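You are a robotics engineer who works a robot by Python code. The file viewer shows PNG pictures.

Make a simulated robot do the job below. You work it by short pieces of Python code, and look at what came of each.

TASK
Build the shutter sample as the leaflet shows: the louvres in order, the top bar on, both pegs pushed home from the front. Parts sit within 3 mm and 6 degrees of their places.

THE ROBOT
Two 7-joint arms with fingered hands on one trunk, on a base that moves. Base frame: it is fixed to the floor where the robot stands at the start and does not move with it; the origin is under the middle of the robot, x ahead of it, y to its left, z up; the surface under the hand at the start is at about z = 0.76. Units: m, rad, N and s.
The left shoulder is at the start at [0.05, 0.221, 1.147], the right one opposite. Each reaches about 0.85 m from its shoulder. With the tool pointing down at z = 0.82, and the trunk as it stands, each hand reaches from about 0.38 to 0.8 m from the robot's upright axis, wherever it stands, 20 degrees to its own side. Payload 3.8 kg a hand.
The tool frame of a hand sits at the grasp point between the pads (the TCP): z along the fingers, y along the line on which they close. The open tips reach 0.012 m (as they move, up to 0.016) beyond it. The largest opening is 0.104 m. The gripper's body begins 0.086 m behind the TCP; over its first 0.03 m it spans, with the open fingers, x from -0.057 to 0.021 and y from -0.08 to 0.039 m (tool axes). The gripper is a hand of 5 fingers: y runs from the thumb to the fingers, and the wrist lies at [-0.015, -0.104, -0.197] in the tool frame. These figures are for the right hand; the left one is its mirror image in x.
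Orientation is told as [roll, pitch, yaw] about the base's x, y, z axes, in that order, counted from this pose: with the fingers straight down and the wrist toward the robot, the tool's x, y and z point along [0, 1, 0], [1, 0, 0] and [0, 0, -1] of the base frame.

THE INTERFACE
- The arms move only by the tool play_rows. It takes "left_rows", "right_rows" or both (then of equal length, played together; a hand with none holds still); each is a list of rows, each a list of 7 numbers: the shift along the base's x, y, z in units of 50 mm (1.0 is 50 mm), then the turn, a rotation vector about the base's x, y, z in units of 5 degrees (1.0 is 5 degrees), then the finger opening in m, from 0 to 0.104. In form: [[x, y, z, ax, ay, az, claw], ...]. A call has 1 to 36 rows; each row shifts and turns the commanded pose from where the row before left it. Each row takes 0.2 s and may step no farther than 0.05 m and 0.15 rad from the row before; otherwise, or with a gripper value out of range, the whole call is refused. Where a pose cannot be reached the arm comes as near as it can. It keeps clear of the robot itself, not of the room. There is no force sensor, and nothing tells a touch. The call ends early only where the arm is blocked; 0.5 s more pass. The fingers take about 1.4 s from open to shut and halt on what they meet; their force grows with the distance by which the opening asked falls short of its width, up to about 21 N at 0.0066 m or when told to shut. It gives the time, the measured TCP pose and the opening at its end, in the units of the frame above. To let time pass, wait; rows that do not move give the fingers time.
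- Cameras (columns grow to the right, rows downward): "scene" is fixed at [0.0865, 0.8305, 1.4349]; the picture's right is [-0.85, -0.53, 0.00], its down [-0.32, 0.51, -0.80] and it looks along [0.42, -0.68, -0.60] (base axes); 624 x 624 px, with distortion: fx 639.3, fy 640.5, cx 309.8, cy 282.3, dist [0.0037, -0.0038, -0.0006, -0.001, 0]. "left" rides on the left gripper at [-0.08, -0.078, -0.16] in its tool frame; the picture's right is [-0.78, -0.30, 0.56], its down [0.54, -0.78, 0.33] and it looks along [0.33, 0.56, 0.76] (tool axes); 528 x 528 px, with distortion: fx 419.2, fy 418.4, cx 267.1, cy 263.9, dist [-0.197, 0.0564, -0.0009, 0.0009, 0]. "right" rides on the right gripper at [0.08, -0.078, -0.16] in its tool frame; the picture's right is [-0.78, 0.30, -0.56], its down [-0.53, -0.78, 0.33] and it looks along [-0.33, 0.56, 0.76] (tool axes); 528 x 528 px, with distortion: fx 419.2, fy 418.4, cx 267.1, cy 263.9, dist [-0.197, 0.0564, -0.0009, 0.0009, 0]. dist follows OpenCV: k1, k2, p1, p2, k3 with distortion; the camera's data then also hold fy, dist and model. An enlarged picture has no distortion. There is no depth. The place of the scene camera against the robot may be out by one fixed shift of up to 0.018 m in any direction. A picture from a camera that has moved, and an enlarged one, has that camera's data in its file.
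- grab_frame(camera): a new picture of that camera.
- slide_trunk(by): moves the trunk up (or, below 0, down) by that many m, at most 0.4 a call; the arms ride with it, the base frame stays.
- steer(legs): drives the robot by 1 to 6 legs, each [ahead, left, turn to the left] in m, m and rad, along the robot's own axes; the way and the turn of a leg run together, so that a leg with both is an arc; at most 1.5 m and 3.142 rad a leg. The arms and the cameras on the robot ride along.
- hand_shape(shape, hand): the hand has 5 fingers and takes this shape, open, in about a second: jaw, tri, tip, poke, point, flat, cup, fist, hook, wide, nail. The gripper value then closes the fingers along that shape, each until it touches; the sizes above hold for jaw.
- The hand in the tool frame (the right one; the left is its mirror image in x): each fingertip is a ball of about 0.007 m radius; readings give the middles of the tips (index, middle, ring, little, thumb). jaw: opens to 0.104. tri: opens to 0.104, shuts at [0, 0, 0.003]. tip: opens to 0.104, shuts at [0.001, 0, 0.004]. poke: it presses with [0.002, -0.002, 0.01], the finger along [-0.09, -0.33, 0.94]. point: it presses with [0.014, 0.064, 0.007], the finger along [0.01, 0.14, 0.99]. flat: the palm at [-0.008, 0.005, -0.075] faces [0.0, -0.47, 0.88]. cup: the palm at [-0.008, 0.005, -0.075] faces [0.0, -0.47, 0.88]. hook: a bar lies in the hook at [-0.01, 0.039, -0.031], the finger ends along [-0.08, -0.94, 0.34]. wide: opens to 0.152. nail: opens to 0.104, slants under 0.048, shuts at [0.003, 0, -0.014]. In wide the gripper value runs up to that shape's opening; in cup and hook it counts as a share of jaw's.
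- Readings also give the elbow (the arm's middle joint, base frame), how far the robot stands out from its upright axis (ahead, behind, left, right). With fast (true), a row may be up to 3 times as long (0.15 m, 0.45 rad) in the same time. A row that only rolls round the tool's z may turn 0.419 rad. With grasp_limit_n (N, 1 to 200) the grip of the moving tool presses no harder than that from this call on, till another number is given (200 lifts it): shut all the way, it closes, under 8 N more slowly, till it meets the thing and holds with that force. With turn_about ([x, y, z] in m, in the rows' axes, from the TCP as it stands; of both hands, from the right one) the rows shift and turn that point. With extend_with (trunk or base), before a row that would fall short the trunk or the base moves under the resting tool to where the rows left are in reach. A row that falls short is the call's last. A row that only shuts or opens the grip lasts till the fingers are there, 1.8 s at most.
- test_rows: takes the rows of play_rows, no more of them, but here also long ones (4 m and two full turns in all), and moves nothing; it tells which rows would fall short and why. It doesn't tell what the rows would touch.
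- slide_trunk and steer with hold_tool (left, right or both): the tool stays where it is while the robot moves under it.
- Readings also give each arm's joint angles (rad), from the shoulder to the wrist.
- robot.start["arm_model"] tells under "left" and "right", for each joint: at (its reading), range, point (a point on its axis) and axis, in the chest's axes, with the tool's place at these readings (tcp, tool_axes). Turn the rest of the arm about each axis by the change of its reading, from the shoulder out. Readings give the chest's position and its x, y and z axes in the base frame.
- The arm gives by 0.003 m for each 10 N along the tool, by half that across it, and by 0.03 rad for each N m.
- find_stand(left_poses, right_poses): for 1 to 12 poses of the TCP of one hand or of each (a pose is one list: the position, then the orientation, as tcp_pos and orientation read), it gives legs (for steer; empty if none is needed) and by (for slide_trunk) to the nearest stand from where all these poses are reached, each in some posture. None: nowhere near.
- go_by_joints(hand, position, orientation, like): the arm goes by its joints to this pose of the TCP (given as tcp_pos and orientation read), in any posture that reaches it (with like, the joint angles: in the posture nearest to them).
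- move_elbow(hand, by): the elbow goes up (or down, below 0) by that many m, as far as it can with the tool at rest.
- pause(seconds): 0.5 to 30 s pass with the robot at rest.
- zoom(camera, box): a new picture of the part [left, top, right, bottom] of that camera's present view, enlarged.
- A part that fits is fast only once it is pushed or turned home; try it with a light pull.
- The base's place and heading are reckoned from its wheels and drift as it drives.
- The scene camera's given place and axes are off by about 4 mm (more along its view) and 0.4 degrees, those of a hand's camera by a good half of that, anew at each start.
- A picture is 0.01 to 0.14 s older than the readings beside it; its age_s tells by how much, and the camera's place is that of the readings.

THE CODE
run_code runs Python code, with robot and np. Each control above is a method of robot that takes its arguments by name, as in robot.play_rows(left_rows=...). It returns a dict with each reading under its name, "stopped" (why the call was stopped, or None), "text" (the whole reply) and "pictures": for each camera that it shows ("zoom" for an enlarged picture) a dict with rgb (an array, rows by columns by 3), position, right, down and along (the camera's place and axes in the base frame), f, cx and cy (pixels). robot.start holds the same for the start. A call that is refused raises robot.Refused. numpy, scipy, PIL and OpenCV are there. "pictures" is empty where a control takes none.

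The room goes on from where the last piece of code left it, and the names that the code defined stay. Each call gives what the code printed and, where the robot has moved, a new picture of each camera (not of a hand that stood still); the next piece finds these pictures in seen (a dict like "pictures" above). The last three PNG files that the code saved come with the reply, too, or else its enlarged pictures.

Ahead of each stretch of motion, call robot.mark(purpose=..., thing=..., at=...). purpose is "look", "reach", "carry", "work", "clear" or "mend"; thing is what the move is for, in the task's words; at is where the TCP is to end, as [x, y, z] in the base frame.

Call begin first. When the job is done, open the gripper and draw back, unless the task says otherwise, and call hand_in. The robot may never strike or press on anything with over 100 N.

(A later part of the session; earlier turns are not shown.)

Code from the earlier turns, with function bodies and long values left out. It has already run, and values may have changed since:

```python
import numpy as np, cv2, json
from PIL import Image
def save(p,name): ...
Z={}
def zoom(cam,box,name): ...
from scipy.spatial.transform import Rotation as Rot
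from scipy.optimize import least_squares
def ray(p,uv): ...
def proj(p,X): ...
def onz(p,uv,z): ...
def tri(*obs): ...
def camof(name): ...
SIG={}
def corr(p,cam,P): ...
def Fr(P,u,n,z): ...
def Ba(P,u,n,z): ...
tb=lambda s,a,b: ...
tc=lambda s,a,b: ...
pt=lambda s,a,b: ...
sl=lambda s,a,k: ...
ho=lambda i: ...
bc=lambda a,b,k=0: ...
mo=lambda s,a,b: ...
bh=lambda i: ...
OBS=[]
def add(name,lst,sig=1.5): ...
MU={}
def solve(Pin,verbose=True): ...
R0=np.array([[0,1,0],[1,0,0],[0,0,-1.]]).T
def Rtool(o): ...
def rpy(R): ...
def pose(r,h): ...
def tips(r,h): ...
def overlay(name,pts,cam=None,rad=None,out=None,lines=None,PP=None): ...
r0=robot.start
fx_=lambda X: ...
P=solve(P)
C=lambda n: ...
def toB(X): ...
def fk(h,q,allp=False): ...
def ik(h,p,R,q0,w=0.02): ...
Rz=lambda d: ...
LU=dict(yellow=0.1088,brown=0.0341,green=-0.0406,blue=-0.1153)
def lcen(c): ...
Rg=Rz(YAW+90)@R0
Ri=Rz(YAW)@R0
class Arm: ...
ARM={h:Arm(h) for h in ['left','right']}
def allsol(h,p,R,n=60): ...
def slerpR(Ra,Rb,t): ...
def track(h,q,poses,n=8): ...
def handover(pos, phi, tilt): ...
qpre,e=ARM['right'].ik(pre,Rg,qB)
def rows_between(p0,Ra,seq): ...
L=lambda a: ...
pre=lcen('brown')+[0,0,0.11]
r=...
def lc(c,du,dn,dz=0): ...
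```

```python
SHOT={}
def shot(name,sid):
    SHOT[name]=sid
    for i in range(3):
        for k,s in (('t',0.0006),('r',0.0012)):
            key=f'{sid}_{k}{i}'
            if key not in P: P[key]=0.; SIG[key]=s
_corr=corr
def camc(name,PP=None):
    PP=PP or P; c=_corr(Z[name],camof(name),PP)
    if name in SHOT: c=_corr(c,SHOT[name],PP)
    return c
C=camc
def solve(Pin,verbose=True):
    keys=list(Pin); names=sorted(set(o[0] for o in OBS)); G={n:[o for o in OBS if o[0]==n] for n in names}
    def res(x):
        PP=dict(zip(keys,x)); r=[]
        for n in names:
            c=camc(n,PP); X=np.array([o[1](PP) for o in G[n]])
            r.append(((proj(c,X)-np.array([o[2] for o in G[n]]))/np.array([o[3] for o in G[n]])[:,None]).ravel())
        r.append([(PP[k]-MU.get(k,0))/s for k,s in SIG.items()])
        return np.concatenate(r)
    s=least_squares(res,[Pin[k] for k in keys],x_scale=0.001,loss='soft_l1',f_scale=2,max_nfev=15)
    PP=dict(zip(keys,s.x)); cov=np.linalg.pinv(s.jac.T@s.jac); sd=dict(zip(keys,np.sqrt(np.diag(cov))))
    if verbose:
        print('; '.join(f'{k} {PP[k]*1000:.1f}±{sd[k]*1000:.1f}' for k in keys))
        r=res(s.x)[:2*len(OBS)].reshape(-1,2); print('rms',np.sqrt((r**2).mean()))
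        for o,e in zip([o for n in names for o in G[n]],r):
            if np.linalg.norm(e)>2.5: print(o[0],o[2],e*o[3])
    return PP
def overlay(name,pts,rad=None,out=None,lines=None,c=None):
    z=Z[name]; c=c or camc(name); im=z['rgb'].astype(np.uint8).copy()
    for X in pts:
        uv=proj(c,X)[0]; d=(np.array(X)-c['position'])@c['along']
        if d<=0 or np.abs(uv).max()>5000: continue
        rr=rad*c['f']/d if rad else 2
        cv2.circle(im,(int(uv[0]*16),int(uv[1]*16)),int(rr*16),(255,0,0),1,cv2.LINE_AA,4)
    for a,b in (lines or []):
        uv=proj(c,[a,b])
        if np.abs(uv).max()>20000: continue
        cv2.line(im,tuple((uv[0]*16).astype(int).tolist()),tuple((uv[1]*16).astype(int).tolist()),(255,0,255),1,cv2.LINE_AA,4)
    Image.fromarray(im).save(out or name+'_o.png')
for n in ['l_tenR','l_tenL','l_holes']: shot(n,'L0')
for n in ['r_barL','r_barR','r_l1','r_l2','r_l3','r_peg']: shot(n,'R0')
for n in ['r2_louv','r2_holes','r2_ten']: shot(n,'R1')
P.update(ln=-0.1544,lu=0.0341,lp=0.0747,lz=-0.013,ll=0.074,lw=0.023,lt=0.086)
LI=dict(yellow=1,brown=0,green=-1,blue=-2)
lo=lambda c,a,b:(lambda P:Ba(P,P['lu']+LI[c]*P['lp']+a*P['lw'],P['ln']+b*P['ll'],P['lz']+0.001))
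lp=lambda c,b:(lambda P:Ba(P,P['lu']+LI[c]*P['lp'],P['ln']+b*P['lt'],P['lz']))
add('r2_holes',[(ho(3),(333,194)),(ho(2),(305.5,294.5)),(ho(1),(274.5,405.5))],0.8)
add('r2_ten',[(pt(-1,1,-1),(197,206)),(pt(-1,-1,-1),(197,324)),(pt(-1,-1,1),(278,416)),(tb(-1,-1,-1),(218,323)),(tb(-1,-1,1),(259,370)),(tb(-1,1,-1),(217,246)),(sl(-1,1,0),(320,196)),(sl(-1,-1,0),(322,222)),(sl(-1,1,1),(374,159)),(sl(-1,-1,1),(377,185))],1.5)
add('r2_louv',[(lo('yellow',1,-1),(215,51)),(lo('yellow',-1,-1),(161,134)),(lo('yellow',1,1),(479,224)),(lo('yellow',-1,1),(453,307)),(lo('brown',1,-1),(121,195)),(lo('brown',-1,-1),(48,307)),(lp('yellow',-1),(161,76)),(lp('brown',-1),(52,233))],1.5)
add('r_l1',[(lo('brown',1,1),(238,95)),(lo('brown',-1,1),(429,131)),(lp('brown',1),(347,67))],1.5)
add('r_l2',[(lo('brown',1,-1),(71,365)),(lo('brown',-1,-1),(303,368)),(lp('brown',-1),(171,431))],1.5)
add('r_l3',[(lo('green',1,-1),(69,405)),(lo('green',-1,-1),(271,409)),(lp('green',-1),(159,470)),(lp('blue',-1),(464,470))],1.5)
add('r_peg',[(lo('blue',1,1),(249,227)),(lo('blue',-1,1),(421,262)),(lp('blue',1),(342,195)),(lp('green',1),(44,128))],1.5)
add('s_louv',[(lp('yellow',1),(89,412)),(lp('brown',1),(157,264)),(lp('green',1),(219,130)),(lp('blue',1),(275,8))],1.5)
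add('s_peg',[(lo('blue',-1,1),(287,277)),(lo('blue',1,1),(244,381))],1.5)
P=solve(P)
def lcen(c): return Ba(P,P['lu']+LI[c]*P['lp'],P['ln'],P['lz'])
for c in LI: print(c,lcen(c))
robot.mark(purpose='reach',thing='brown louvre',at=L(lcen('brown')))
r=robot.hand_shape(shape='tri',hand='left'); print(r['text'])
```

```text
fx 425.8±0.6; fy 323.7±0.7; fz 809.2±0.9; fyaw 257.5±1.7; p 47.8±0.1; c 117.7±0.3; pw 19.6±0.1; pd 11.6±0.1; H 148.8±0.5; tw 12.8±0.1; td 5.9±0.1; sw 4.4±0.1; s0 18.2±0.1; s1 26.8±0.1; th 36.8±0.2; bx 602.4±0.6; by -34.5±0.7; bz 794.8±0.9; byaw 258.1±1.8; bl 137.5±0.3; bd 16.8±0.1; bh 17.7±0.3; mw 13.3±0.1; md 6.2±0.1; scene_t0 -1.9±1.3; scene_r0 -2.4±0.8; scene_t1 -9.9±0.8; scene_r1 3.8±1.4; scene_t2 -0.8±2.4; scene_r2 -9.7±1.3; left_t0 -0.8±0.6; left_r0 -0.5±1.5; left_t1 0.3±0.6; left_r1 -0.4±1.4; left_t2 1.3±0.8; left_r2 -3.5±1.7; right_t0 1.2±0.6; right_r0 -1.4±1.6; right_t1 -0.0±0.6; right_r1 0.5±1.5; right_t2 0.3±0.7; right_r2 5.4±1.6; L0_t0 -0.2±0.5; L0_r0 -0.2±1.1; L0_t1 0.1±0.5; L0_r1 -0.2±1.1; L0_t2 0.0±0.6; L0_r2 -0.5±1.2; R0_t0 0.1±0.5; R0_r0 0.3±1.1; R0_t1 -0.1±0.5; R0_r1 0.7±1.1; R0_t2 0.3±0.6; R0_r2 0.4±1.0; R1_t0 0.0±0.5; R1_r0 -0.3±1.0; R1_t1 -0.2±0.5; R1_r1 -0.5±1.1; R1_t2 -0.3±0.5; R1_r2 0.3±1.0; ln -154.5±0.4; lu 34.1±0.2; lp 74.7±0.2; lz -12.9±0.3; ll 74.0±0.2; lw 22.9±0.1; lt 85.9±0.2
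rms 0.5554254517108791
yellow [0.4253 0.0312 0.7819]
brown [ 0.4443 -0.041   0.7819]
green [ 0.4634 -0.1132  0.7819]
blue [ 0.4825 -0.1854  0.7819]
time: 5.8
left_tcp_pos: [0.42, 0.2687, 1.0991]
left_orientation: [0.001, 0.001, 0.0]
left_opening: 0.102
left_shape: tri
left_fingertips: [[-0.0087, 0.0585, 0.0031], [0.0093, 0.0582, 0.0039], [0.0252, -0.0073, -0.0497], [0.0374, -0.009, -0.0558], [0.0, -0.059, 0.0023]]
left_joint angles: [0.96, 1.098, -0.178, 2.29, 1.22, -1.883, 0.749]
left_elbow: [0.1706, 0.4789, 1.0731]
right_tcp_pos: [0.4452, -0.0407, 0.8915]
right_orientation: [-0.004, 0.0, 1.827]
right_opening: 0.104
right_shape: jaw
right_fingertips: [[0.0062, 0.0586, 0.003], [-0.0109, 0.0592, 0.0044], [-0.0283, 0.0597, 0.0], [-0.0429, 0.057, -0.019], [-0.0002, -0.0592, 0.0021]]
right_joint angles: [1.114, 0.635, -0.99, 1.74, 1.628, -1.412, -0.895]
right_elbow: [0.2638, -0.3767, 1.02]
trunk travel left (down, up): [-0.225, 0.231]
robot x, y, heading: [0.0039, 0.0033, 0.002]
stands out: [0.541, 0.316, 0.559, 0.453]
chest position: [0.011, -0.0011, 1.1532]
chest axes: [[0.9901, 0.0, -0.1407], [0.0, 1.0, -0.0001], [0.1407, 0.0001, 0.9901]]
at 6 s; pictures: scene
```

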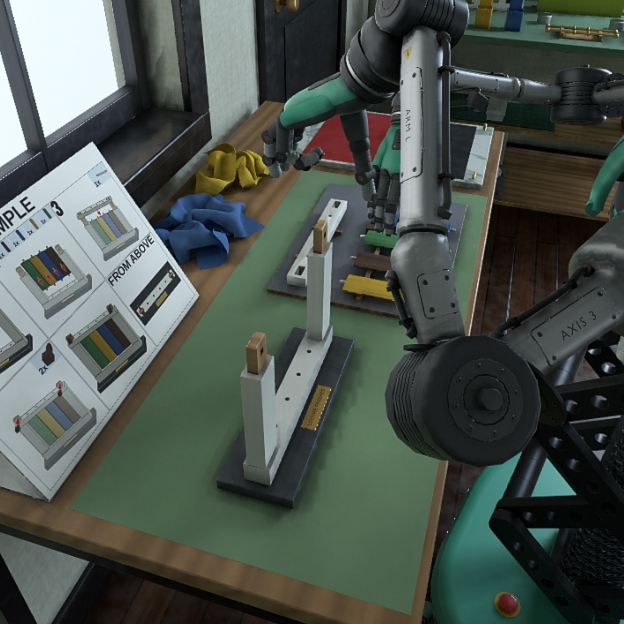

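```python
CMD={'left':[np.array(r0['left_tcp_pos'],float),R0.copy(),0.104],'right':[pre.copy(),Rg.copy(),0.104]}
WR=0.27
def curve(start,wps):
    # wps: (p,R,g[,blend]); returns dense 7-vectors (pos, rotvec rel. start, grip) and arc length
    p0,Ra,g0=start
    V=[np.r_[p0,0,0,0,g0]]; B=[0]
    for w in wps:
        V.append(np.r_[w[0],Rot.from_matrix(w[1]@Ra.T).as_rotvec(),w[2]]); B.append(w[3] if len(w)>3 else 0.04)
    dist=lambda a,b:max(np.linalg.norm(a[:3]-b[:3]),WR*np.linalg.norm(a[3:6]-b[3:6]),1e-6)
    D=[V[0]]
    for i in range(1,len(V)-1):
        da,db=dist(V[i],V[i-1]),dist(V[i],V[i+1])
        a=V[i]+(V[i-1]-V[i])*min(B[i]/da,0.5 if i>1 else 0.9); b=V[i]+(V[i+1]-V[i])*min(B[i]/db,0.5 if i<len(V)-2 else 0.9)
        for t in np.linspace(0,1,21): D.append((1-t)**2*a+2*t*(1-t)*V[i]+t*t*b)
    D.append(V[-1]); D=np.array(D)
    s=np.r_[0,np.cumsum([dist(D[i],D[i+1]) for i in range(len(D)-1)])]
    return D,s
def profile(Ltot,vmax,acc,dec):
    for n in range(1,400):
        v=np.minimum(np.minimum(acc*(np.arange(n)+0.6),dec*(np.arange(n)[::-1]+0.5)),vmax)
        if v.sum()>=Ltot: return n
def plan(h,wps,n=None,vmax=0.035,acc=0.012,dec=0.008,start=None):
    st=start or CMD[h]; D,s=curve(st,wps)
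    n=max(n or 1,profile(s[-1],vmax,acc,dec))
    v=np.minimum(np.minimum(acc*(np.arange(n)+0.6),dec*(np.arange(n)[::-1]+0.5)),vmax); ss=np.cumsum(v)/v.sum()*s[-1]
    X=np.array([np.interp(ss,s,D[:,k]) for k in range(7)]).T
    return [(x[:3],Rot.from_rotvec(x[3:6]).as_matrix()@st[1],float(np.clip(x[6],0,0.104))) for x in X]
def hold(seq_or_h,n,g=None):
    e=CMD[seq_or_h] if isinstance(seq_or_h,str) else seq_or_h[-1]
    return [(e[0],e[1],e[2] if g is None else g)]*n
def mkargs(left,right):
    n=max(len(left or []),len(right or [])); kw={}; S={}
    for h,sq in (('left',left),('right',right)):
        if sq:
            sq=list(sq)+[sq[-1]]*(n-len(sq)); S[h]=sq; kw[h+'_rows']=rows_between(CMD[h][0],CMD[h][1],sq)
    return kw,S
def test(left=None,right=None):
    kw,S=mkargs(left,right); t=robot.test_rows(**kw); print({h:len(s) for h,s in S.items()},t['text'])
def show(r,hs=('left','right')):
    print('t',r['time'],'stopped',r['stopped'])
    for h in hs:
        p,R=pose(r,h); print(h,p,'err mm',((p-CMD[h][0])*1000).round(1),'deg',np.degrees(Rot.from_matrix(R@CMD[h][1].T).as_rotvec()).round(2),'open',r[h+'_opening'],'q',r[h+'_joint angles'])
LAST={}
def play(left=None,right=None,**k):
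    kw,S=mkargs(left,right); r=robot.play_rows(**kw,**k)
    for h,sq in S.items(): CMD[h]=list(sq[-1])
    LAST['r']=r; show(r,tuple(S))
    first=r['text'].split('time:')[0].strip()
    if first: print('TEXT:',first)
    return r
HPOS=np.array([0.50,0.06,0.94])
(phR,RhR),(phL,RhL)=handover(HPOS,130,10)
print(phR,np.degrees(rpy(RhR)),phL,np.degrees(rpy(RhL)))
up=RhR[:,0]
robot.mark(purpose='reach',thing='brown louvre',at=L(lcen('brown')))
r=robot.hand_shape(shape='tri',hand='right')
sl_=plan('left',[(phL+up*0.085,RhL,0.045)])
sr_=plan('right',[(lcen('brown')+[0,0,0.03],Rg,0.062)],n=len(sl_))
test(sl_,sr_)
```

```text
[0.5  0.06 0.94] [80.  0. 40.] [0.4935 0.0677 0.9971] [  0. -10. -50.]
{'left': 11, 'right': 11} every row is in reach
left fingertips at the last pose, as now bent (base frame): [[0.515, 0.03, 1.089], [0.529, 0.041, 1.088], [0.493, 0.108, 1.135], [0.5, 0.117, 1.142], [0.446, 0.125, 1.07]]
right fingertips at the last pose, as now bent (base frame): [[0.421, 0.013, 0.809], [0.438, 0.019, 0.808], [0.47, -0.041, 0.862], [0.481, -0.04, 0.868], [0.459, -0.098, 0.81]]
at 7 s; pictures: scene
```

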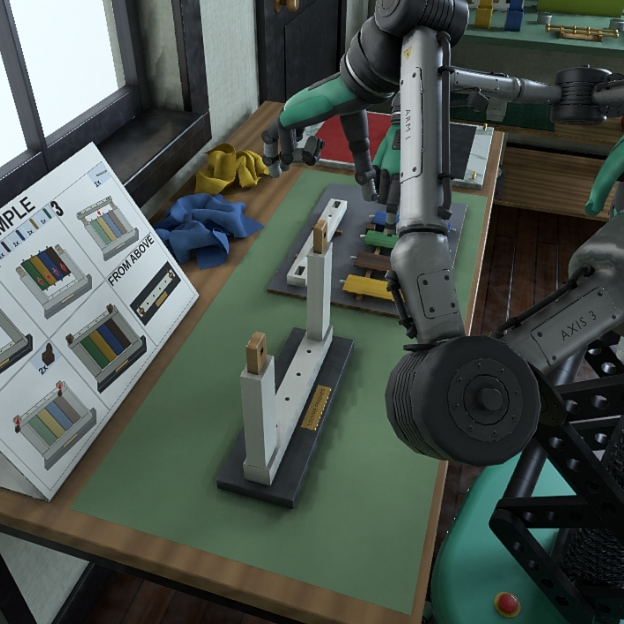

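```python
r=play(sl_,sr_)
print(r['right_fingertips'],r['left_fingertips'])
print(tips(r,'right'))
zoom('right',[60,150,460,528+22-22],'r3') if False else None
zoom('right',[40,130,438,528],'r3')
overlay('r3',[f('brown',a,b)(P) for f in (lo,) for a in(-1,1) for b in (-1,1)]+[lp('brown',b)(P) for b in (-1,1)]+list(tips(r,'right')))
```

```text
t 9.5 stopped None
left [0.4847 0.0801 1.0801] err mm [ 0.7  1.1 -0.7] deg [0.07 0.14 0.14] open 0.044 q [1.152, 0.688, -0.55, 2.042, 1.267, -1.499, 0.143]
right [ 0.4439 -0.0412  0.8127] err mm [-0.4 -0.2  0.8] deg [ 0.04 -0.17 -0.13] open 0.0619 q [0.997, 0.621, -1.04, 1.669, 1.548, -1.307, -1.012]
[[0.0086, 0.037, 0.0041], [-0.0092, 0.0368, 0.0039], [-0.025, -0.0061, -0.0556], [-0.0359, -0.0075, -0.0614], [-0.0001, -0.0379, 0.0027]] [[-0.0089, 0.0291, 0.0048], [0.0093, 0.0285, 0.0038], [0.0249, -0.0074, -0.0551], [0.0364, -0.0078, -0.0612], [0.0004, -0.03, 0.0028]]
[[ 0.4263 -0.0076  0.8086]
 [ 0.4435 -0.0033  0.8088]
 [ 0.4695 -0.0408  0.8684]
 [ 0.4804 -0.0394  0.8742]
 [ 0.4536 -0.0778  0.81  ]]
at 9 s; pictures: scene, right, left, r3.png, r3_o.png
```

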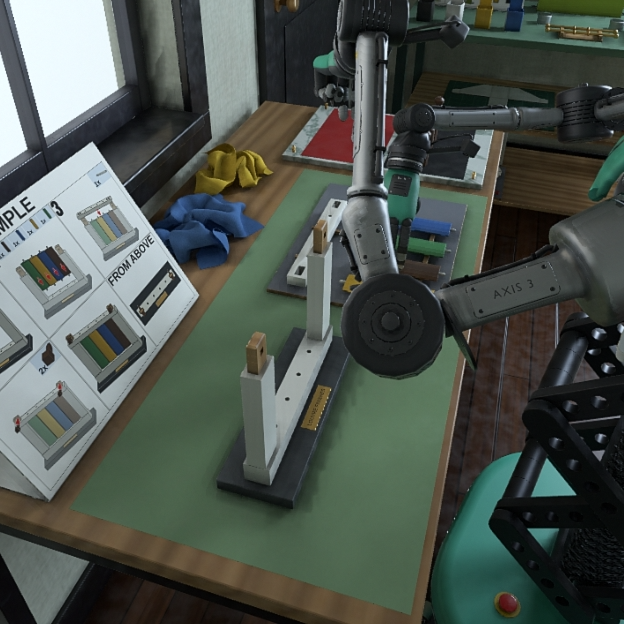

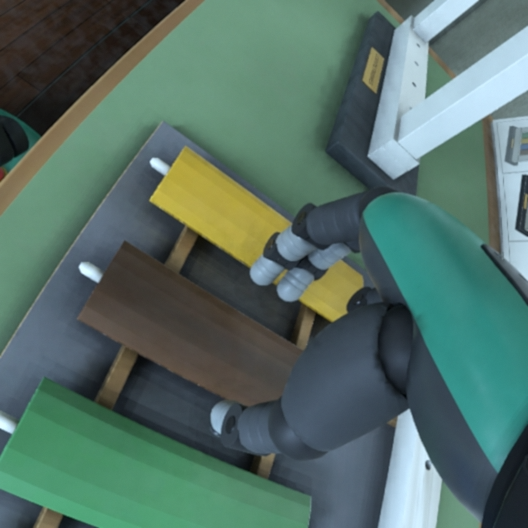

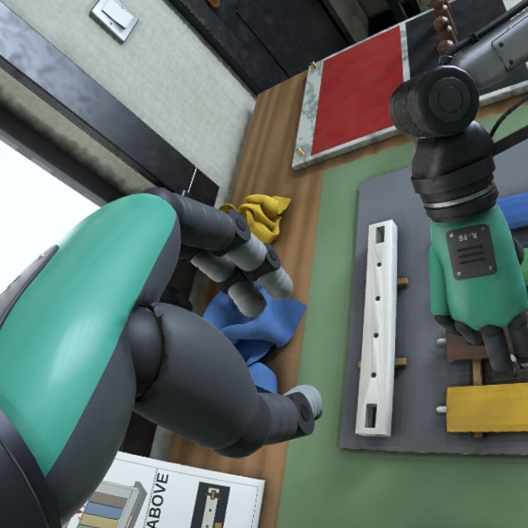

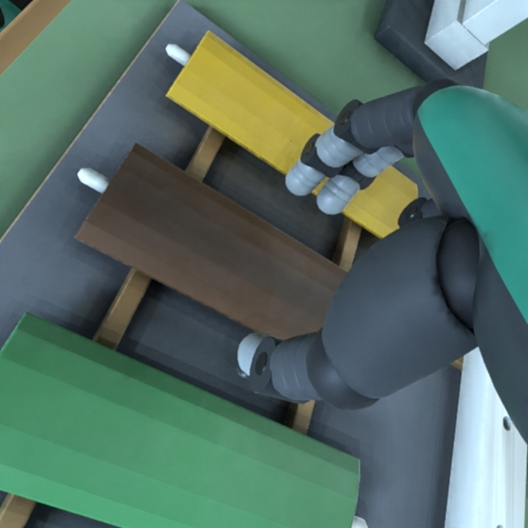

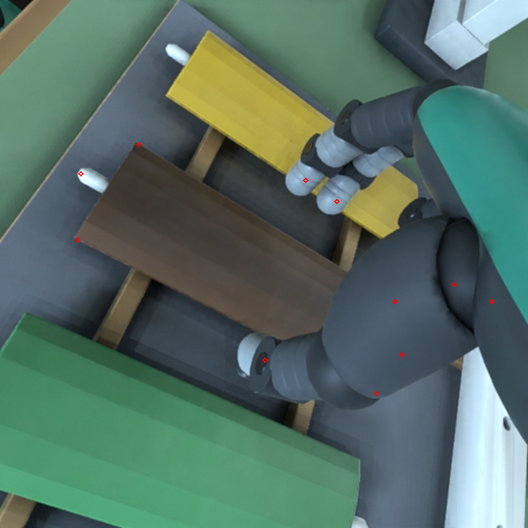

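```python
g=lcen('brown')+[0,0,0.002]
robot.mark(purpose='reach',thing='brown louvre',at=L(g))
s=plan('right',[(g,Rg,0.060)],dec=0.005)
r=play(right=s+hold(s,1,0.036),grasp_limit_n=15)
print(r['right_fingertips']); print(tips(r,'right'))
zoom('right',[40,130,438,528],'r3')
```

```text
t 12.0 stopped None
right [ 0.4444 -0.0407  0.7829] err mm [ 0.1  0.3 -1. ] deg [ 0.07 -0.28 -0.13] open 0.0279 q [0.96, 0.606, -1.056, 1.62, 1.525, -1.271, -1.061]
[[0.0083, 0.0168, 0.0039], [-0.009, 0.0177, 0.0011], [-0.0255, -0.0069, -0.0607], [-0.0353, -0.0077, -0.0651], [0.0007, -0.0114, -0.0004]]
[[ 0.4321 -0.0265  0.779 ]
 [ 0.4486 -0.0213  0.7818]
 [ 0.4705 -0.041   0.8437]
 [ 0.4802 -0.0393  0.8482]
 [ 0.4466 -0.0519  0.7833]]
at 12 s; pictures: scene, right, r3.png
```

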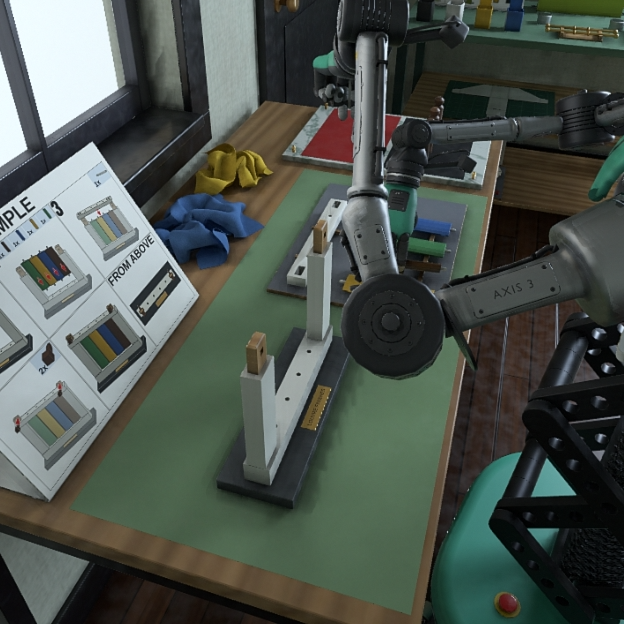

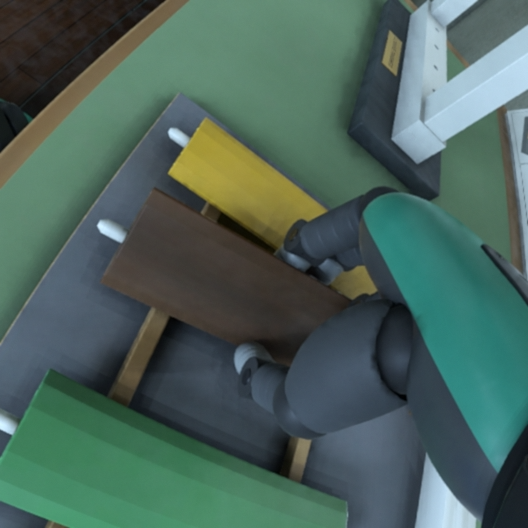

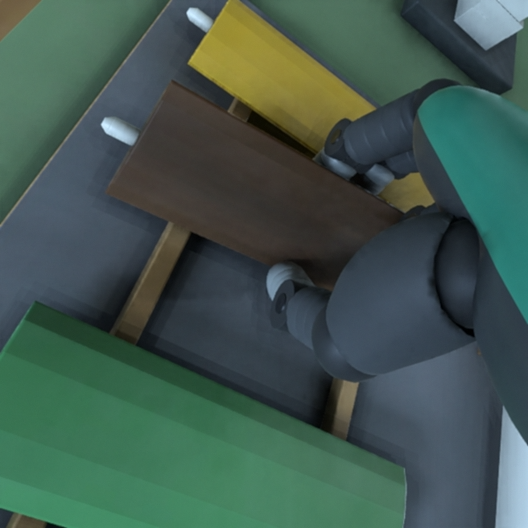

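```python
print(r['text'])
zoom('right',[80,170,260,350],'r4')
zoom('left',[420,290,528,398],'l4')
zoom('scene',[370,215,474,319],'s4')
```

```text
time: 12.0
left_tcp_pos: [0.485, 0.0803, 1.0799]
left_orientation: [-0.001, -0.172, -0.87]
left_opening: 0.0444
left_shape: tri
left_fingertips: [[-0.0093, 0.0302, 0.0043], [0.0094, 0.0294, 0.0033], [0.0249, -0.0074, -0.0551], [0.0364, -0.0078, -0.0612], [0.0004, -0.03, 0.0028]]
left_joint angles: [1.15, 0.689, -0.55, 2.042, 1.267, -1.499, 0.143]
left_elbow: [0.263, 0.3952, 1.042]
right_tcp_pos: [0.4444, -0.0407, 0.7829]
right_orientation: [-0.005, 0.0, 1.826]
right_opening: 0.0279
right_shape: tri
right_fingertips: [[0.0083, 0.0168, 0.0039], [-0.009, 0.0177, 0.0011], [-0.0255, -0.0069, -0.0607], [-0.0353, -0.0077, -0.0651], [0.0007, -0.0114, -0.0004]]
right_joint angles: [0.96, 0.606, -1.056, 1.62, 1.525, -1.271, -1.061]
right_elbow: [0.2466, -0.3674, 0.9823]
right joints allow a turn about the tool's z of: [2.793, -2.269]
trunk travel left (down, up): [-0.225, 0.231]
robot x, y, heading: [0.0039, 0.0033, 0.002]
stands out: [0.541, 0.316, 0.473, 0.444]
chest position: [0.0118, -0.0006, 1.1501]
chest axes: [[0.9898, 0.0, -0.1424], [0.0, 1.0, 0.0], [0.1424, 0.0, 0.9898]]
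at 12 s; pictures: r4.png, l4.png, s4.png
```

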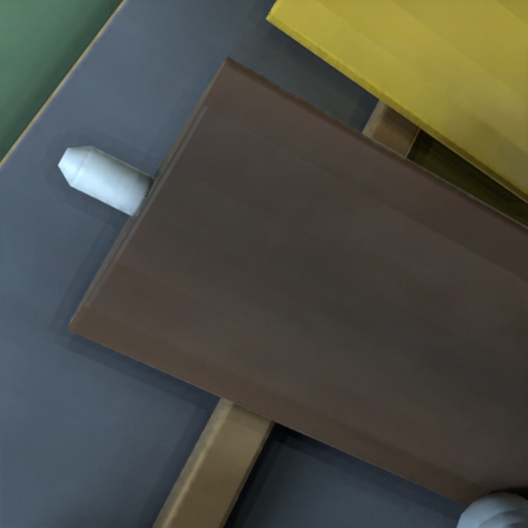

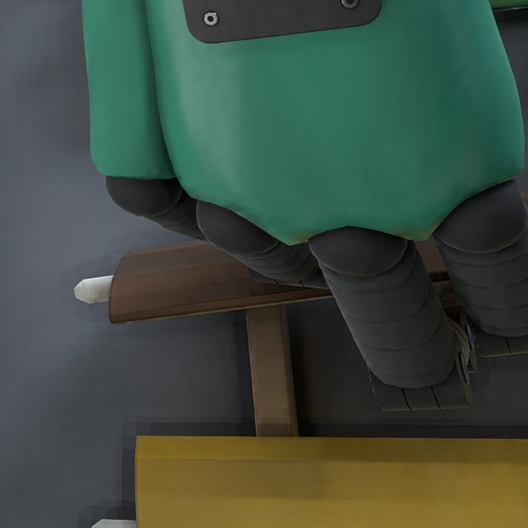

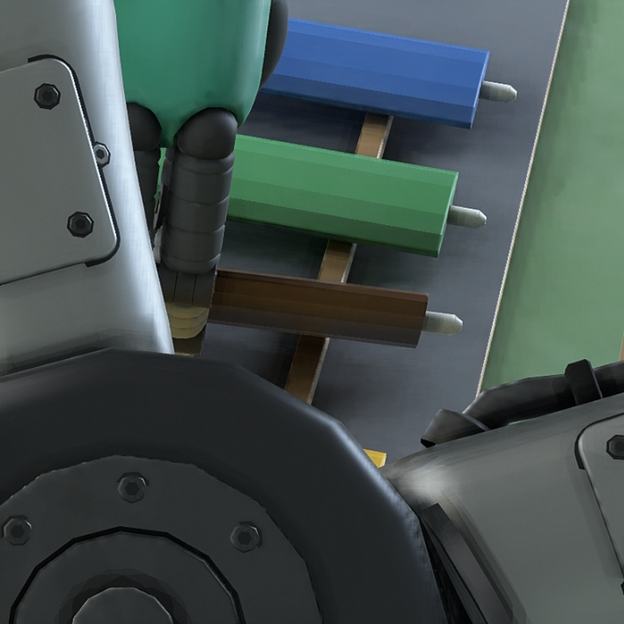

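```python
def fitpose(obs,p0,Ra,prior=None,verbose=True):
    # obs: (name, model point, uv); louvre axes: x = width, y = normal, z = long axis
    cams={n:camc(n) for n,_,_ in obs}
    def f(x):
        R=Rot.from_rotvec(x[3:]).as_matrix()@Ra; p=p0+x[:3]
        r=np.concatenate([proj(cams[n],p+R@np.array(m))[0]-np.array(uv) for n,m,uv in obs])
        return r if prior is None else np.r_[r,x/np.array(prior)]
    s=least_squares(f,np.zeros(6),x_scale=[.001]*3+[.01]*3)
    if verbose: print('res',s.fun[:2*len(obs)].round(1))
    return p0+s.x[:3],Rot.from_rotvec(s.x[3:]).as_matrix()@Ra
nv=np.array([np.cos(P['byaw']),np.sin(P['byaw']),0]); uv_=np.array([-nv[1],nv[0],0]); zv=np.array([0,0,1.])
Rl0=np.c_[uv_,np.cross(-nv,uv_),-nv]   # z toward the near end
obs=[('r4',(0.023,0,0.074),(228,58)),('r4',(-0.023,0,0.074),(70,328)),('r4',(0,0,0.086),(61,162)),('s4',(0.023,0,0.074),(428,294)),('s4',(-0.023,0,0.074),(417,347)),('s4',(0,0,0.086),(462,324)),
('l4',(0,0,-0.086),(75,290)),('l4',(0.023,0,-0.074),(110,322)),('l4',(-0.023,0,-0.074),(122,253))]
pl,Rl=fitpose(obs,lcen('brown'),Rot.from_rotvec(nv*0.8).as_matrix()@Rl0)
pR,RR=pose(r,'right')
print(pl,Rl,'\nin tool',RR.T@(pl-pR),'\n',RR.T@Rl)
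print('tips in louvre',(tips(r,'right')-pl)@Rl)
print('edges',pl+Rl[:,0]*0.023,pl-Rl[:,0]*0.023)
```

```text
res [-0.2  0.8  0.8  3.1 -1.4 -3.6  1.4  3.9 -2.2 -4.7  1.9  1.7 -5.9  2.7 -4.3 -3.1  7.9  1.9]
[ 0.4397 -0.0311  0.7957] [[-0.229  -0.2802 -0.9322]
 [ 0.5761  0.7329 -0.3618]
 [ 0.7846 -0.62   -0.0064]] 
in tool [ 0.002   0.0105 -0.0128] 
 [[ 0.0722  0.0892  0.9934]
 [ 0.6153  0.7799 -0.1148]
 [-0.785   0.6195  0.0015]]
tips in louvre [[-0.0088  0.0158  0.0056]
 [-0.0073  0.0132 -0.0117]
 [ 0.0249 -0.0457 -0.0254]
 [ 0.0272 -0.0499 -0.0351]
 [-0.0233 -0.0095  0.0012]]
edges [ 0.4345 -0.0178  0.8137] [ 0.445  -0.0443  0.7776]
at 12 s; pictures: none, as the robot has not moved
```

```python
def handoverF(pos,phi,tilt,flip=False):
    (p,RR),_=handover(pos,phi,tilt); x,y,z=RR.T
    yl=-y if flip else y
    return (p,RR),(p+x*0.058,np.c_[np.cross(yl,-x),yl,-x])
qr=np.array(r['right_joint angles']); ql=np.array(r['left_joint angles'])
for pos in [(0.5,0.06,0.94),(0.52,0.09,0.93)]:
  for phi,flip in [(60,0),(75,0),(90,0),(105,0),(160,1),(175,1)]:
    for tilt in [0,20]:
        (pr,RR),(pl_,RL)=handoverF(pos,phi,tilt,flip)
        QB,eB=track('right',qr,[(lcen('brown')+[0,0,0.08],Rg),(pr,RR)]);QL,eL=track('left',ql,[(pl_,RL)])
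        f=lambda h,Q,e:f"{Q[-1].round(1)} m{min(ARM[h].margin(q) for q in Q):.2f} e{e:.3f}"
        print(pos,phi,flip,tilt,'R',f('right',QB,eB),'| L',f('left',QL,eL), 'rot',np.degrees(Rot.from_matrix(RR@Rg.T).magnitude()).round(),np.degrees(Rot.from_matrix(RL@Ri.T).magnitude()).round())
```

```text
(0.5, 0.06, 0.94) 60 0 0 R [ 0.6  0.6 -1.2  2.   2.3  0.8 -0.1] m0.49 e0.000 | L [ 1.2  0.6 -0.8  2.   0.9 -1.6  0.5] m0.45 e0.000 rot 148.0 45.0
(0.5, 0.06, 0.94) 60 0 20 R [ 0.  -0.1 -0.5  2.1 -0.2 -0.8  1.4] m0.31 e0.000 | L [ 1.   0.7 -0.6  1.9  1.2 -1.4  0.4] m0.47 e0.000 rot 143.0 49.0
(0.5, 0.06, 0.94) 75 0 0 R [ 0.8  0.7 -1.3  2.   2.3  0.5  0.1] m0.53 e0.000 | L [ 1.2  0.6 -0.9  2.   0.8 -1.7  0.8] m0.33 e0.000 rot 138.0 30.0
(0.5, 0.06, 0.94) 75 0 20 R [ 0.3  0.3 -0.6  2.1  0.2 -0.8  1.5] m0.41 e0.000 | L [ 1.   0.7 -0.6  2.   1.  -1.4  0.8] m0.46 e0.000 rot 131.0 36.0
(0.5, 0.06, 0.94) 90 0 0 R [ 0.7  0.7 -1.   1.9  1.9  0.   0.4] m0.63 e0.000 | L [ 1.2  0.5 -0.9  2.   0.7 -1.8  1.1] m0.19 e0.000 rot 129.0 15.0
(0.5, 0.06, 0.94) 90 0 20 R [ 0.6  0.6 -0.7  2.   0.8 -0.6  1.3] m0.52 e0.000 | L [ 1.   0.7 -0.7  2.1  0.8 -1.5  1.1] m0.37 e0.000 rot 120.0 25.0
(0.5, 0.06, 0.94) 105 0 0 R [ 0.6  0.5 -0.7  1.7  2.1 -0.5  0.2] m0.63 e0.000 | L [ 1.3  0.5 -1.   2.   0.6 -2.   1.3] m0.03 e0.000 rot 120.0 0.0
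(0.5, 0.06, 0.94) 105 0 20 R [ 0.8  0.7 -0.9  1.8  1.5 -0.5  0.7] m0.63 e0.000 | L [ 1.   0.7 -0.7  2.2  0.7 -1.7  1.4] m0.31 e0.000 rot 109.0 20.0
(0.5, 0.06, 0.94) 160 1 0 R [ 1.3 -0.1 -0.6  0.2  2.  -1.9 -0.3] m0.13 e0.023 | L [ 1.3  0.5 -0.8  1.4  1.7 -1.7 -1. ] m0.26 e0.000 rot 95.0 125.0
(0.5, 0.06, 0.94) 160 1 20 R [ 1.4 -0.1 -0.9  0.2  2.1 -1.8 -0.5] m0.16 e0.001 | L [ 1.1  0.7 -0.7  1.9  1.6 -1.5 -1.1] m0.47 e0.000 rot 77.0 126.0
(0.5, 0.06, 0.94) 175 1 0 R [ 1.3 -0.1 -1.1  0.3  2.4 -1.9 -0.3] m0.08 e0.063 | L [ 1.2  0.5 -0.8  1.6  1.6 -1.6 -0.7] m0.37 e0.000 rot 92.0 110.0
(0.5, 0.06, 0.94) 175 1 20 R [ 1.4 -0.1 -1.   0.3  2.1 -1.9 -0.5] m0.14 e0.041 | L [ 1.1  0.7 -0.7  2.   1.4 -1.4 -0.8] m0.47 e0.000 rot 72.0 111.0
(0.52, 0.09, 0.93) 60 0 0 R [ 0.7  0.5 -1.2  1.9  2.3  0.8 -0.1] m0.57 e0.000 | L [ 1.1  0.7 -0.8  2.   1.  -1.5  0.4] m0.47 e0.000 rot 148.0 45.0
(0.52, 0.09, 0.93) 60 0 20 R [ 0.1 -0.2 -0.5  2.  -0.3 -0.7  1.4] m0.20 e0.000 | L [ 1.   0.7 -0.6  1.8  1.3 -1.4  0.3] m0.47 e0.000 rot 143.0 49.0
(0.52, 0.09, 0.93) 75 0 0 R [ 0.9  0.6 -1.3  1.9  2.3  0.5  0.1] m0.58 e0.000 | L [ 1.2  0.7 -0.8  2.   0.8 -1.6  0.7] m0.40 e0.000 rot 138.0 30.0
(0.52, 0.09, 0.93) 75 0 20 R [ 0.3  0.2 -0.6  2.   0.2 -0.7  1.4] m0.53 e0.000 | L [ 0.9  0.8 -0.6  2.   1.1 -1.4  0.7] m0.47 e0.000 rot 131.0 36.0
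(0.52, 0.09, 0.93) 90 0 0 R [ 0.7  0.6 -1.   1.7  1.9  0.   0.4] m0.63 e0.000 | L [ 1.2  0.6 -0.9  2.   0.7 -1.7  1. ] m0.26 e0.000 rot 129.0 15.0
(0.52, 0.09, 0.93) 90 0 20 R [ 0.6  0.5 -0.8  1.9  0.7 -0.6  1.3] m0.63 e0.000 | L [ 0.9  0.8 -0.6  2.1  0.9 -1.5  1. ] m0.42 e0.000 rot 120.0 25.0
(0.52, 0.09, 0.93) 105 0 0 R [ 0.6  0.4 -0.8  1.5  2.1 -0.5  0.1] m0.63 e0.000 | L [ 1.2  0.5 -1.   2.   0.6 -1.9  1.2] m0.10 e0.000 rot 120.0 0.0
(0.52, 0.09, 0.93) 105 0 20 R [ 0.8  0.5 -0.9  1.7  1.5 -0.5  0.7] m0.63 e0.000 | L [ 0.9  0.7 -0.7  2.2  0.7 -1.6  1.3] m0.35 e0.000 rot 109.0 20.0
(0.52, 0.09, 0.93) 160 1 0 R [ 1.2 -0.  -0.8  0.4  2.1 -1.8 -0.2] m0.21 e0.057 | L [ 1.3  0.5 -0.8  1.3  1.7 -1.8 -1.1] m0.23 e0.000 rot 95.0 125.0
(0.52, 0.09, 0.93) 160 1 20 R [ 1.3 -0.1 -1.   0.4  2.1 -1.7 -0.4] m0.29 e0.025 | L [ 1.1  0.7 -0.7  1.8  1.6 -1.5 -1.2] m0.47 e0.000 rot 77.0 126.0
(0.52, 0.09, 0.93) 175 1 0 R [ 1.3 -0.1 -1.2  0.2  2.5 -1.9 -0.3] m0.13 e0.086 | L [ 1.2  0.5 -0.7  1.5  1.6 -1.7 -0.9] m0.35 e0.000 rot 92.0 110.0
(0.52, 0.09, 0.93) 175 1 20 R [ 1.3 -0.1 -0.9  0.5  2.  -1.8 -0.4] m0.16 e0.068 | L [ 1.   0.7 -0.7  1.9  1.4 -1.4 -0.9] m0.47 e0.000 rot 72.0 111.0
at 12 s; pictures: none, as the robot has not moved
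```

```python
g0=CMD['right'][0].copy()
robot.mark(purpose='mend',thing='brown louvre',at=L(g0-uv_*0.012+zv*0.018))
s=[(g0-uv_*a+zv*b,Rg,0.047) for a,b in [(0.005,0.001),(0.010,0.004),(0.012,0.008),(0.012,0.013),(0.012,0.018)]]
r=play(right=s,grasp_limit_n=5)
print(r['right_fingertips']); print(tips(r,'right'))
zoom('right',[60,170,330,440],'r4')
zoom('left',[420,290,528,398],'l4')
zoom('scene',[370,215,474,319],'s4')
```

```text
t 13.5 stopped None
right [ 0.4476 -0.0534  0.8018] err mm [ 0.2 -0.8 -0.1] deg [-0.01 -0.18 -0.13] open 0.0466 q [0.988, 0.639, -1.051, 1.639, 1.564, -1.292, -1.061]
[[0.0084, 0.0314, 0.0045], [-0.0096, 0.0312, 0.004], [-0.0238, -0.0077, -0.0561], [-0.0369, -0.0075, -0.0613], [-0.0007, -0.0308, 0.0026]]
[[ 0.4316 -0.0251  0.7972]
 [ 0.449  -0.0208  0.7978]
 [ 0.4724 -0.0548  0.858 ]
 [ 0.485  -0.0513  0.8632]
 [ 0.4561 -0.083   0.7992]]
at 13 s; pictures: scene, right, r4.png, l4.png, s4.png
```

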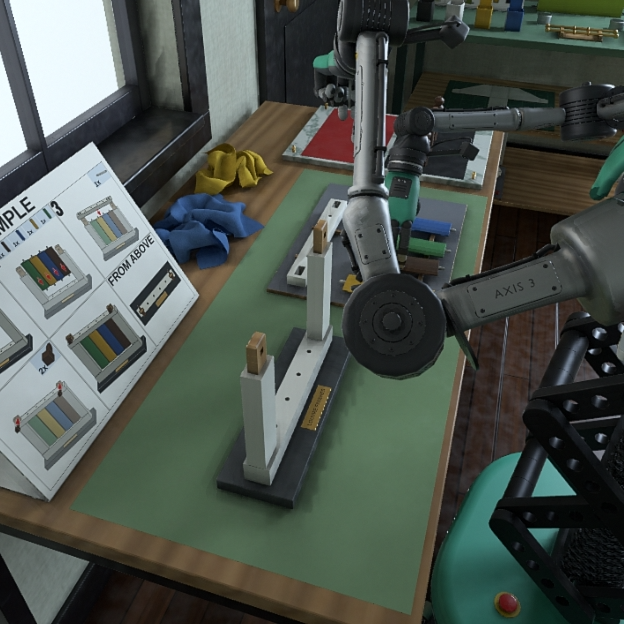

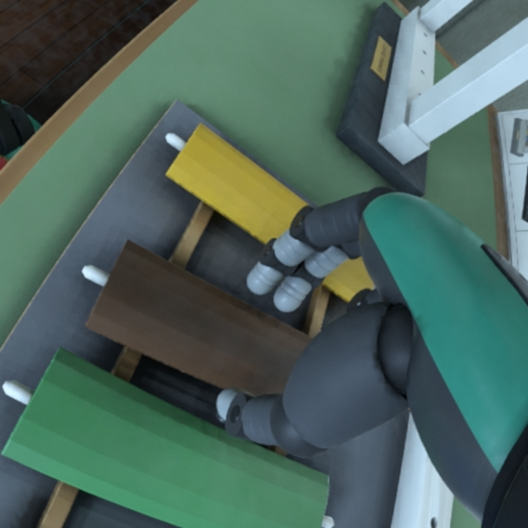

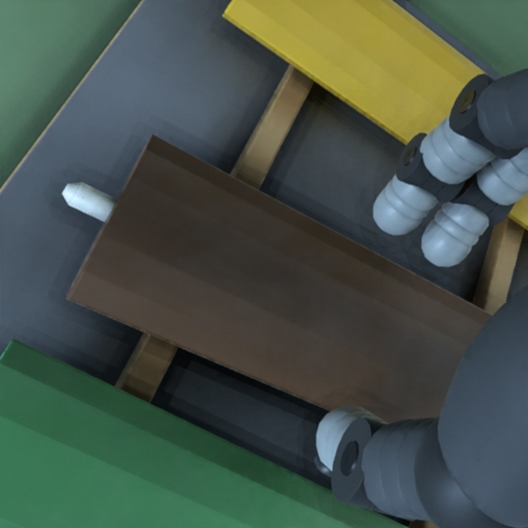

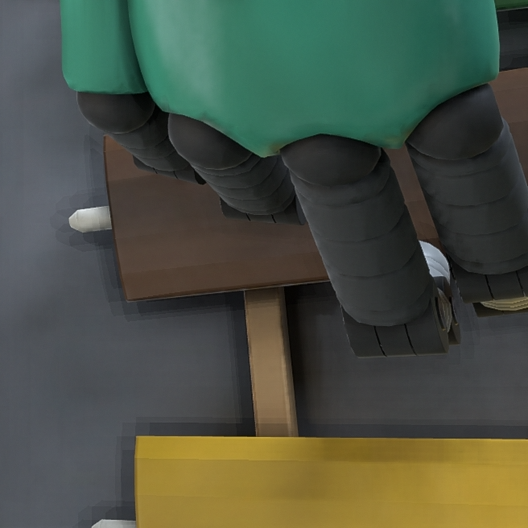

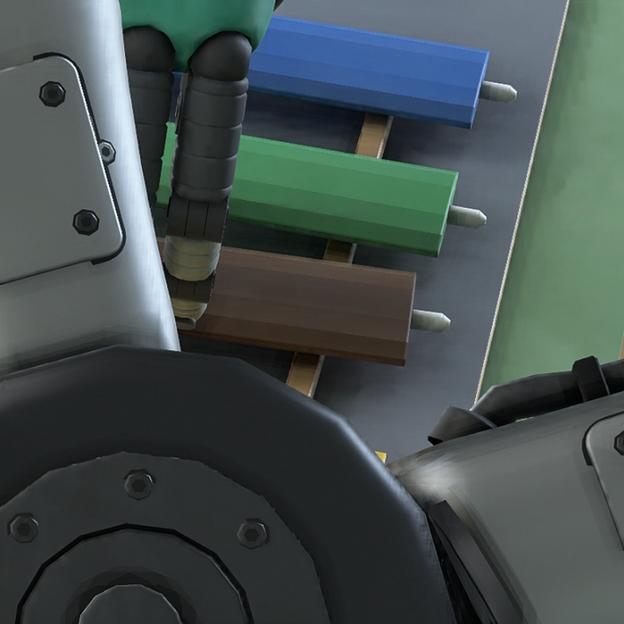

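```python
obs=[('r4',(0.023,0,0.074),(152,136)),('r4',(-0.023,0,0.074),(67,298)),('r4',(0,0,0.086),(64,192)),('s4',(0.023,0,0.074),(405,363)),('s4',(-0.023,0,0.074),(416,273)),('s4',(0,0,0.086),(450,322)),
('l4',(0,0,-0.086),(69,220)),('l4',(0.023,0,-0.074),(126,300)),('l4',(-0.023,0,-0.074),(104,137))]
pl,Rl=fitpose(obs,lcen('brown'),Rl0)
print(pl,toB(pl),toB(lcen('brown')),toB(lcen('green')),np.degrees(Rot.from_matrix(Rl@Rl0.T).as_rotvec()))
for n,uv in [('r4',(152,136)),('r4',(67,298)),('r4',(64,192)),('s4',(405,363)),('s4',(416,273)),('s4',(450,322)),('l4',(69,220)),('l4',(126,300)),('l4',(104,137)),('l4',(136,436)),('r4',(13,340)),('r4',(223,14)),('s4',(487,218)),('s4',(517,93))]:
    print(n,uv,toB(onz(C(n),uv,0.7825)).round(1))
zoom('scene',[415,250,460,295],'s5')
zoom('right',[0,330,110,440],'r5')
zoom('right',[200,230,340,370],'r6')
```

```text
res [-2.2  0.1 -4.4  0.3 -3.1 -5.5 -5.8 -0.4 -3.7 -1.1 -2.9 -1.3 -0.1  2.4 -1.1 -0.2 -0.3 -1. ]
[ 0.4514 -0.0518  0.778 ] [  21.8918 -150.4726  777.9581] [  34.1429 -154.4974  781.9343] [ -40.5386 -154.4974  781.9343] [-1.9815  2.7392  3.5847]
r4 (152, 136) [  40.2 -225.3  782.5]
r4 (67, 298) [  -5.1 -222.   782.5]
r4 (64, 192) [  15.9 -235.   782.5]
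s4 (405, 363) [  41.1 -227.4  782.5]
s4 (416, 273) [  -5.4 -223.9  782.5]
s4 (450, 322) [  16.6 -237.1  782.5]
l4 (69, 220) [ 30.1 -67.6 782.5]
l4 (126, 300) [ 52.5 -80.9 782.5]
l4 (104, 137) [  7.4 -77.6 782.5]
l4 (136, 436) [ 86.7 -81.5 782.5]
r4 (13, 340) [ -17.9 -226.8  782.5]
r4 (223, 14) [  85.3 -226.9  782.5]
s4 (487, 218) [ -41.6 -240.5  782.5]
s4 (517, 93) [-116.3 -240.5  782.5]
at 13 s; pictures: s5.png, r5.png, r6.png
```

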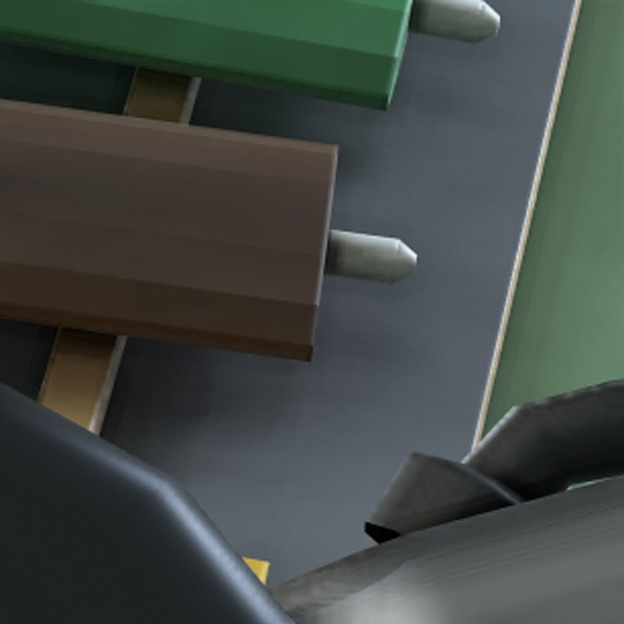

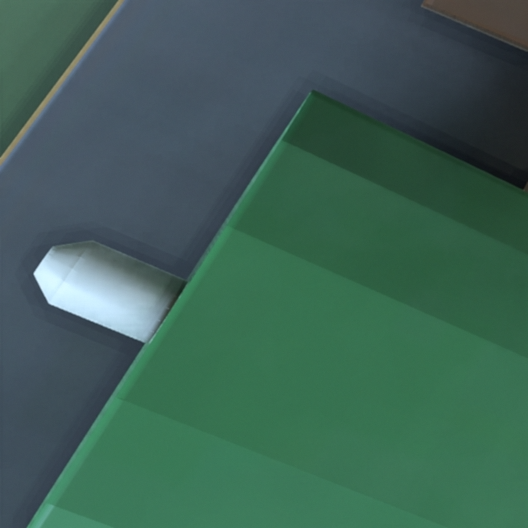

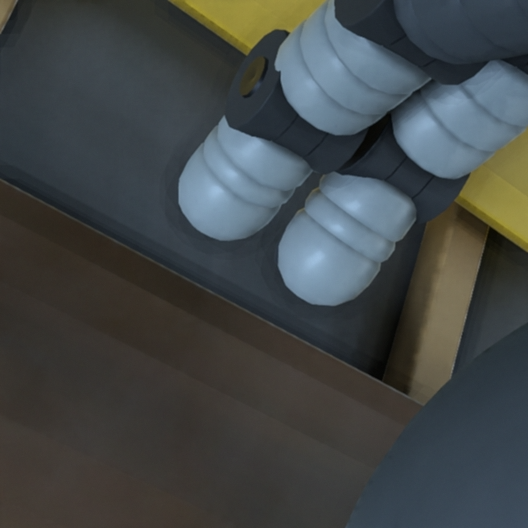

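```python
pR,RR=pose(r,'right')
def onplane(c,uv,p,n):
    o,d=ray(c,uv); return o+d*((p-o)@n)/(d@n)
for nm,n,uv,x in [('index ball','r6',(223,196),0.0085),('DIP side','r6',(254,77),0.0165),('middle ball','r6',(324,259),-0.0095),('PIP side','r4',(470,101),0.0175),('thumb IP side','r4',(349,459),0.009),('thumb ball','r4',(346,437),0)]:
    print(nm,RR.T@(onplane(C(n),uv,pR+RR[:,0]*x,RR[:,0])-pR))
zoom('scene',[388,245,428,285],'s6')
print(tri((C('s6'),(0,0)),(C('r6'),(223,196))) if False else '')
overlay('s6',tips(r,'right'),rad=0.007)
overlay('r6',tips(r,'right'),rad=0.007)
```

```text
index ball [0.0085 0.0278 0.0014]
DIP side [ 0.0165  0.0359 -0.0128]
middle ball [-0.0095  0.0292  0.0029]
PIP side [ 0.0175  0.0407 -0.0371]
thumb IP side [ 0.009  -0.0406 -0.021 ]
thumb ball [ 0.     -0.0306  0.0018]
at 13 s; pictures: s6.png, s6_o.png, r6_o.png
```

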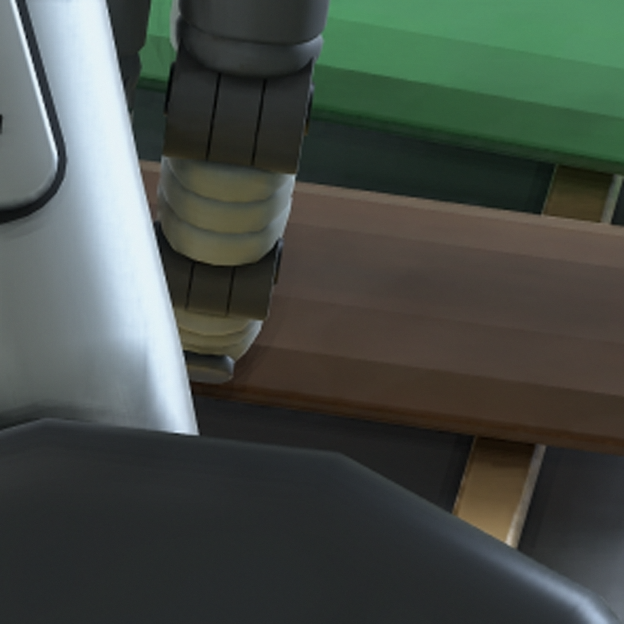

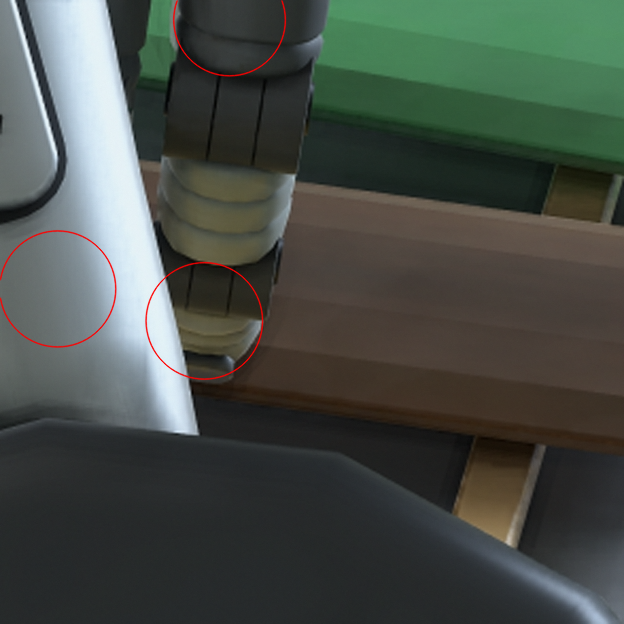

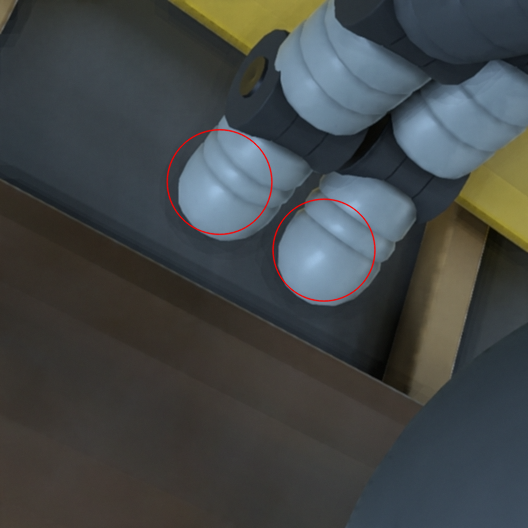

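```python
def fromB(u,n,z):
    X=Ba(P,u,n,0); X[2]=z; return X
Rg2=Rz(-4.6)@Rg
g=fromB(0.0243,-0.144,0.7862)
print(np.degrees(np.arctan2(*(fromB(0.0301,-0.0676,0)-fromB(0.0163,-0.237,0))[[1,0]])), np.degrees(P['byaw']))
Rg2=Rz(4.6)@Rg
print(Rg2[:,0],np.degrees(np.arctan2(-Rg2[1,0],-Rg2[0,0])))
robot.mark(purpose='mend',thing='brown louvre',at=L(g))
s=plan('right',[(g+zv*0.012,Rg2,0.052,0.004),(g,Rg2,0.052)],acc=0.006,dec=0.004)
r=play(right=s)
print(r['right_fingertips']); print(tips(r,'right'))
zoom('right',[60,170,330,440],'r4')
```

```text
19.443439019780392 14.786180458122338
[-0.9435 -0.3314  0.    ] 19.35366322461869
t 15.0 stopped None
right [ 0.4571 -0.0477  0.7864] err mm [0.1 0.1 0.2] deg [ 0.13 -0.2  -0.15] open 0.0513 q [1.002, 0.574, -1.066, 1.531, 1.576, -1.326, -1.178]
[[0.0098, 0.0321, 0.0033], [-0.0087, 0.0335, 0.0037], [-0.0238, -0.0077, -0.0561], [-0.0369, -0.0075, -0.0613], [0.0004, -0.0342, 0.0031]]
[[ 0.4373 -0.0206  0.7831]
 [ 0.4543 -0.0132  0.7828]
 [ 0.4819 -0.0473  0.8426]
 [ 0.4942 -0.0428  0.8478]
 [ 0.468  -0.0801  0.7833]]
at 15 s; pictures: scene, right, r4.png
```

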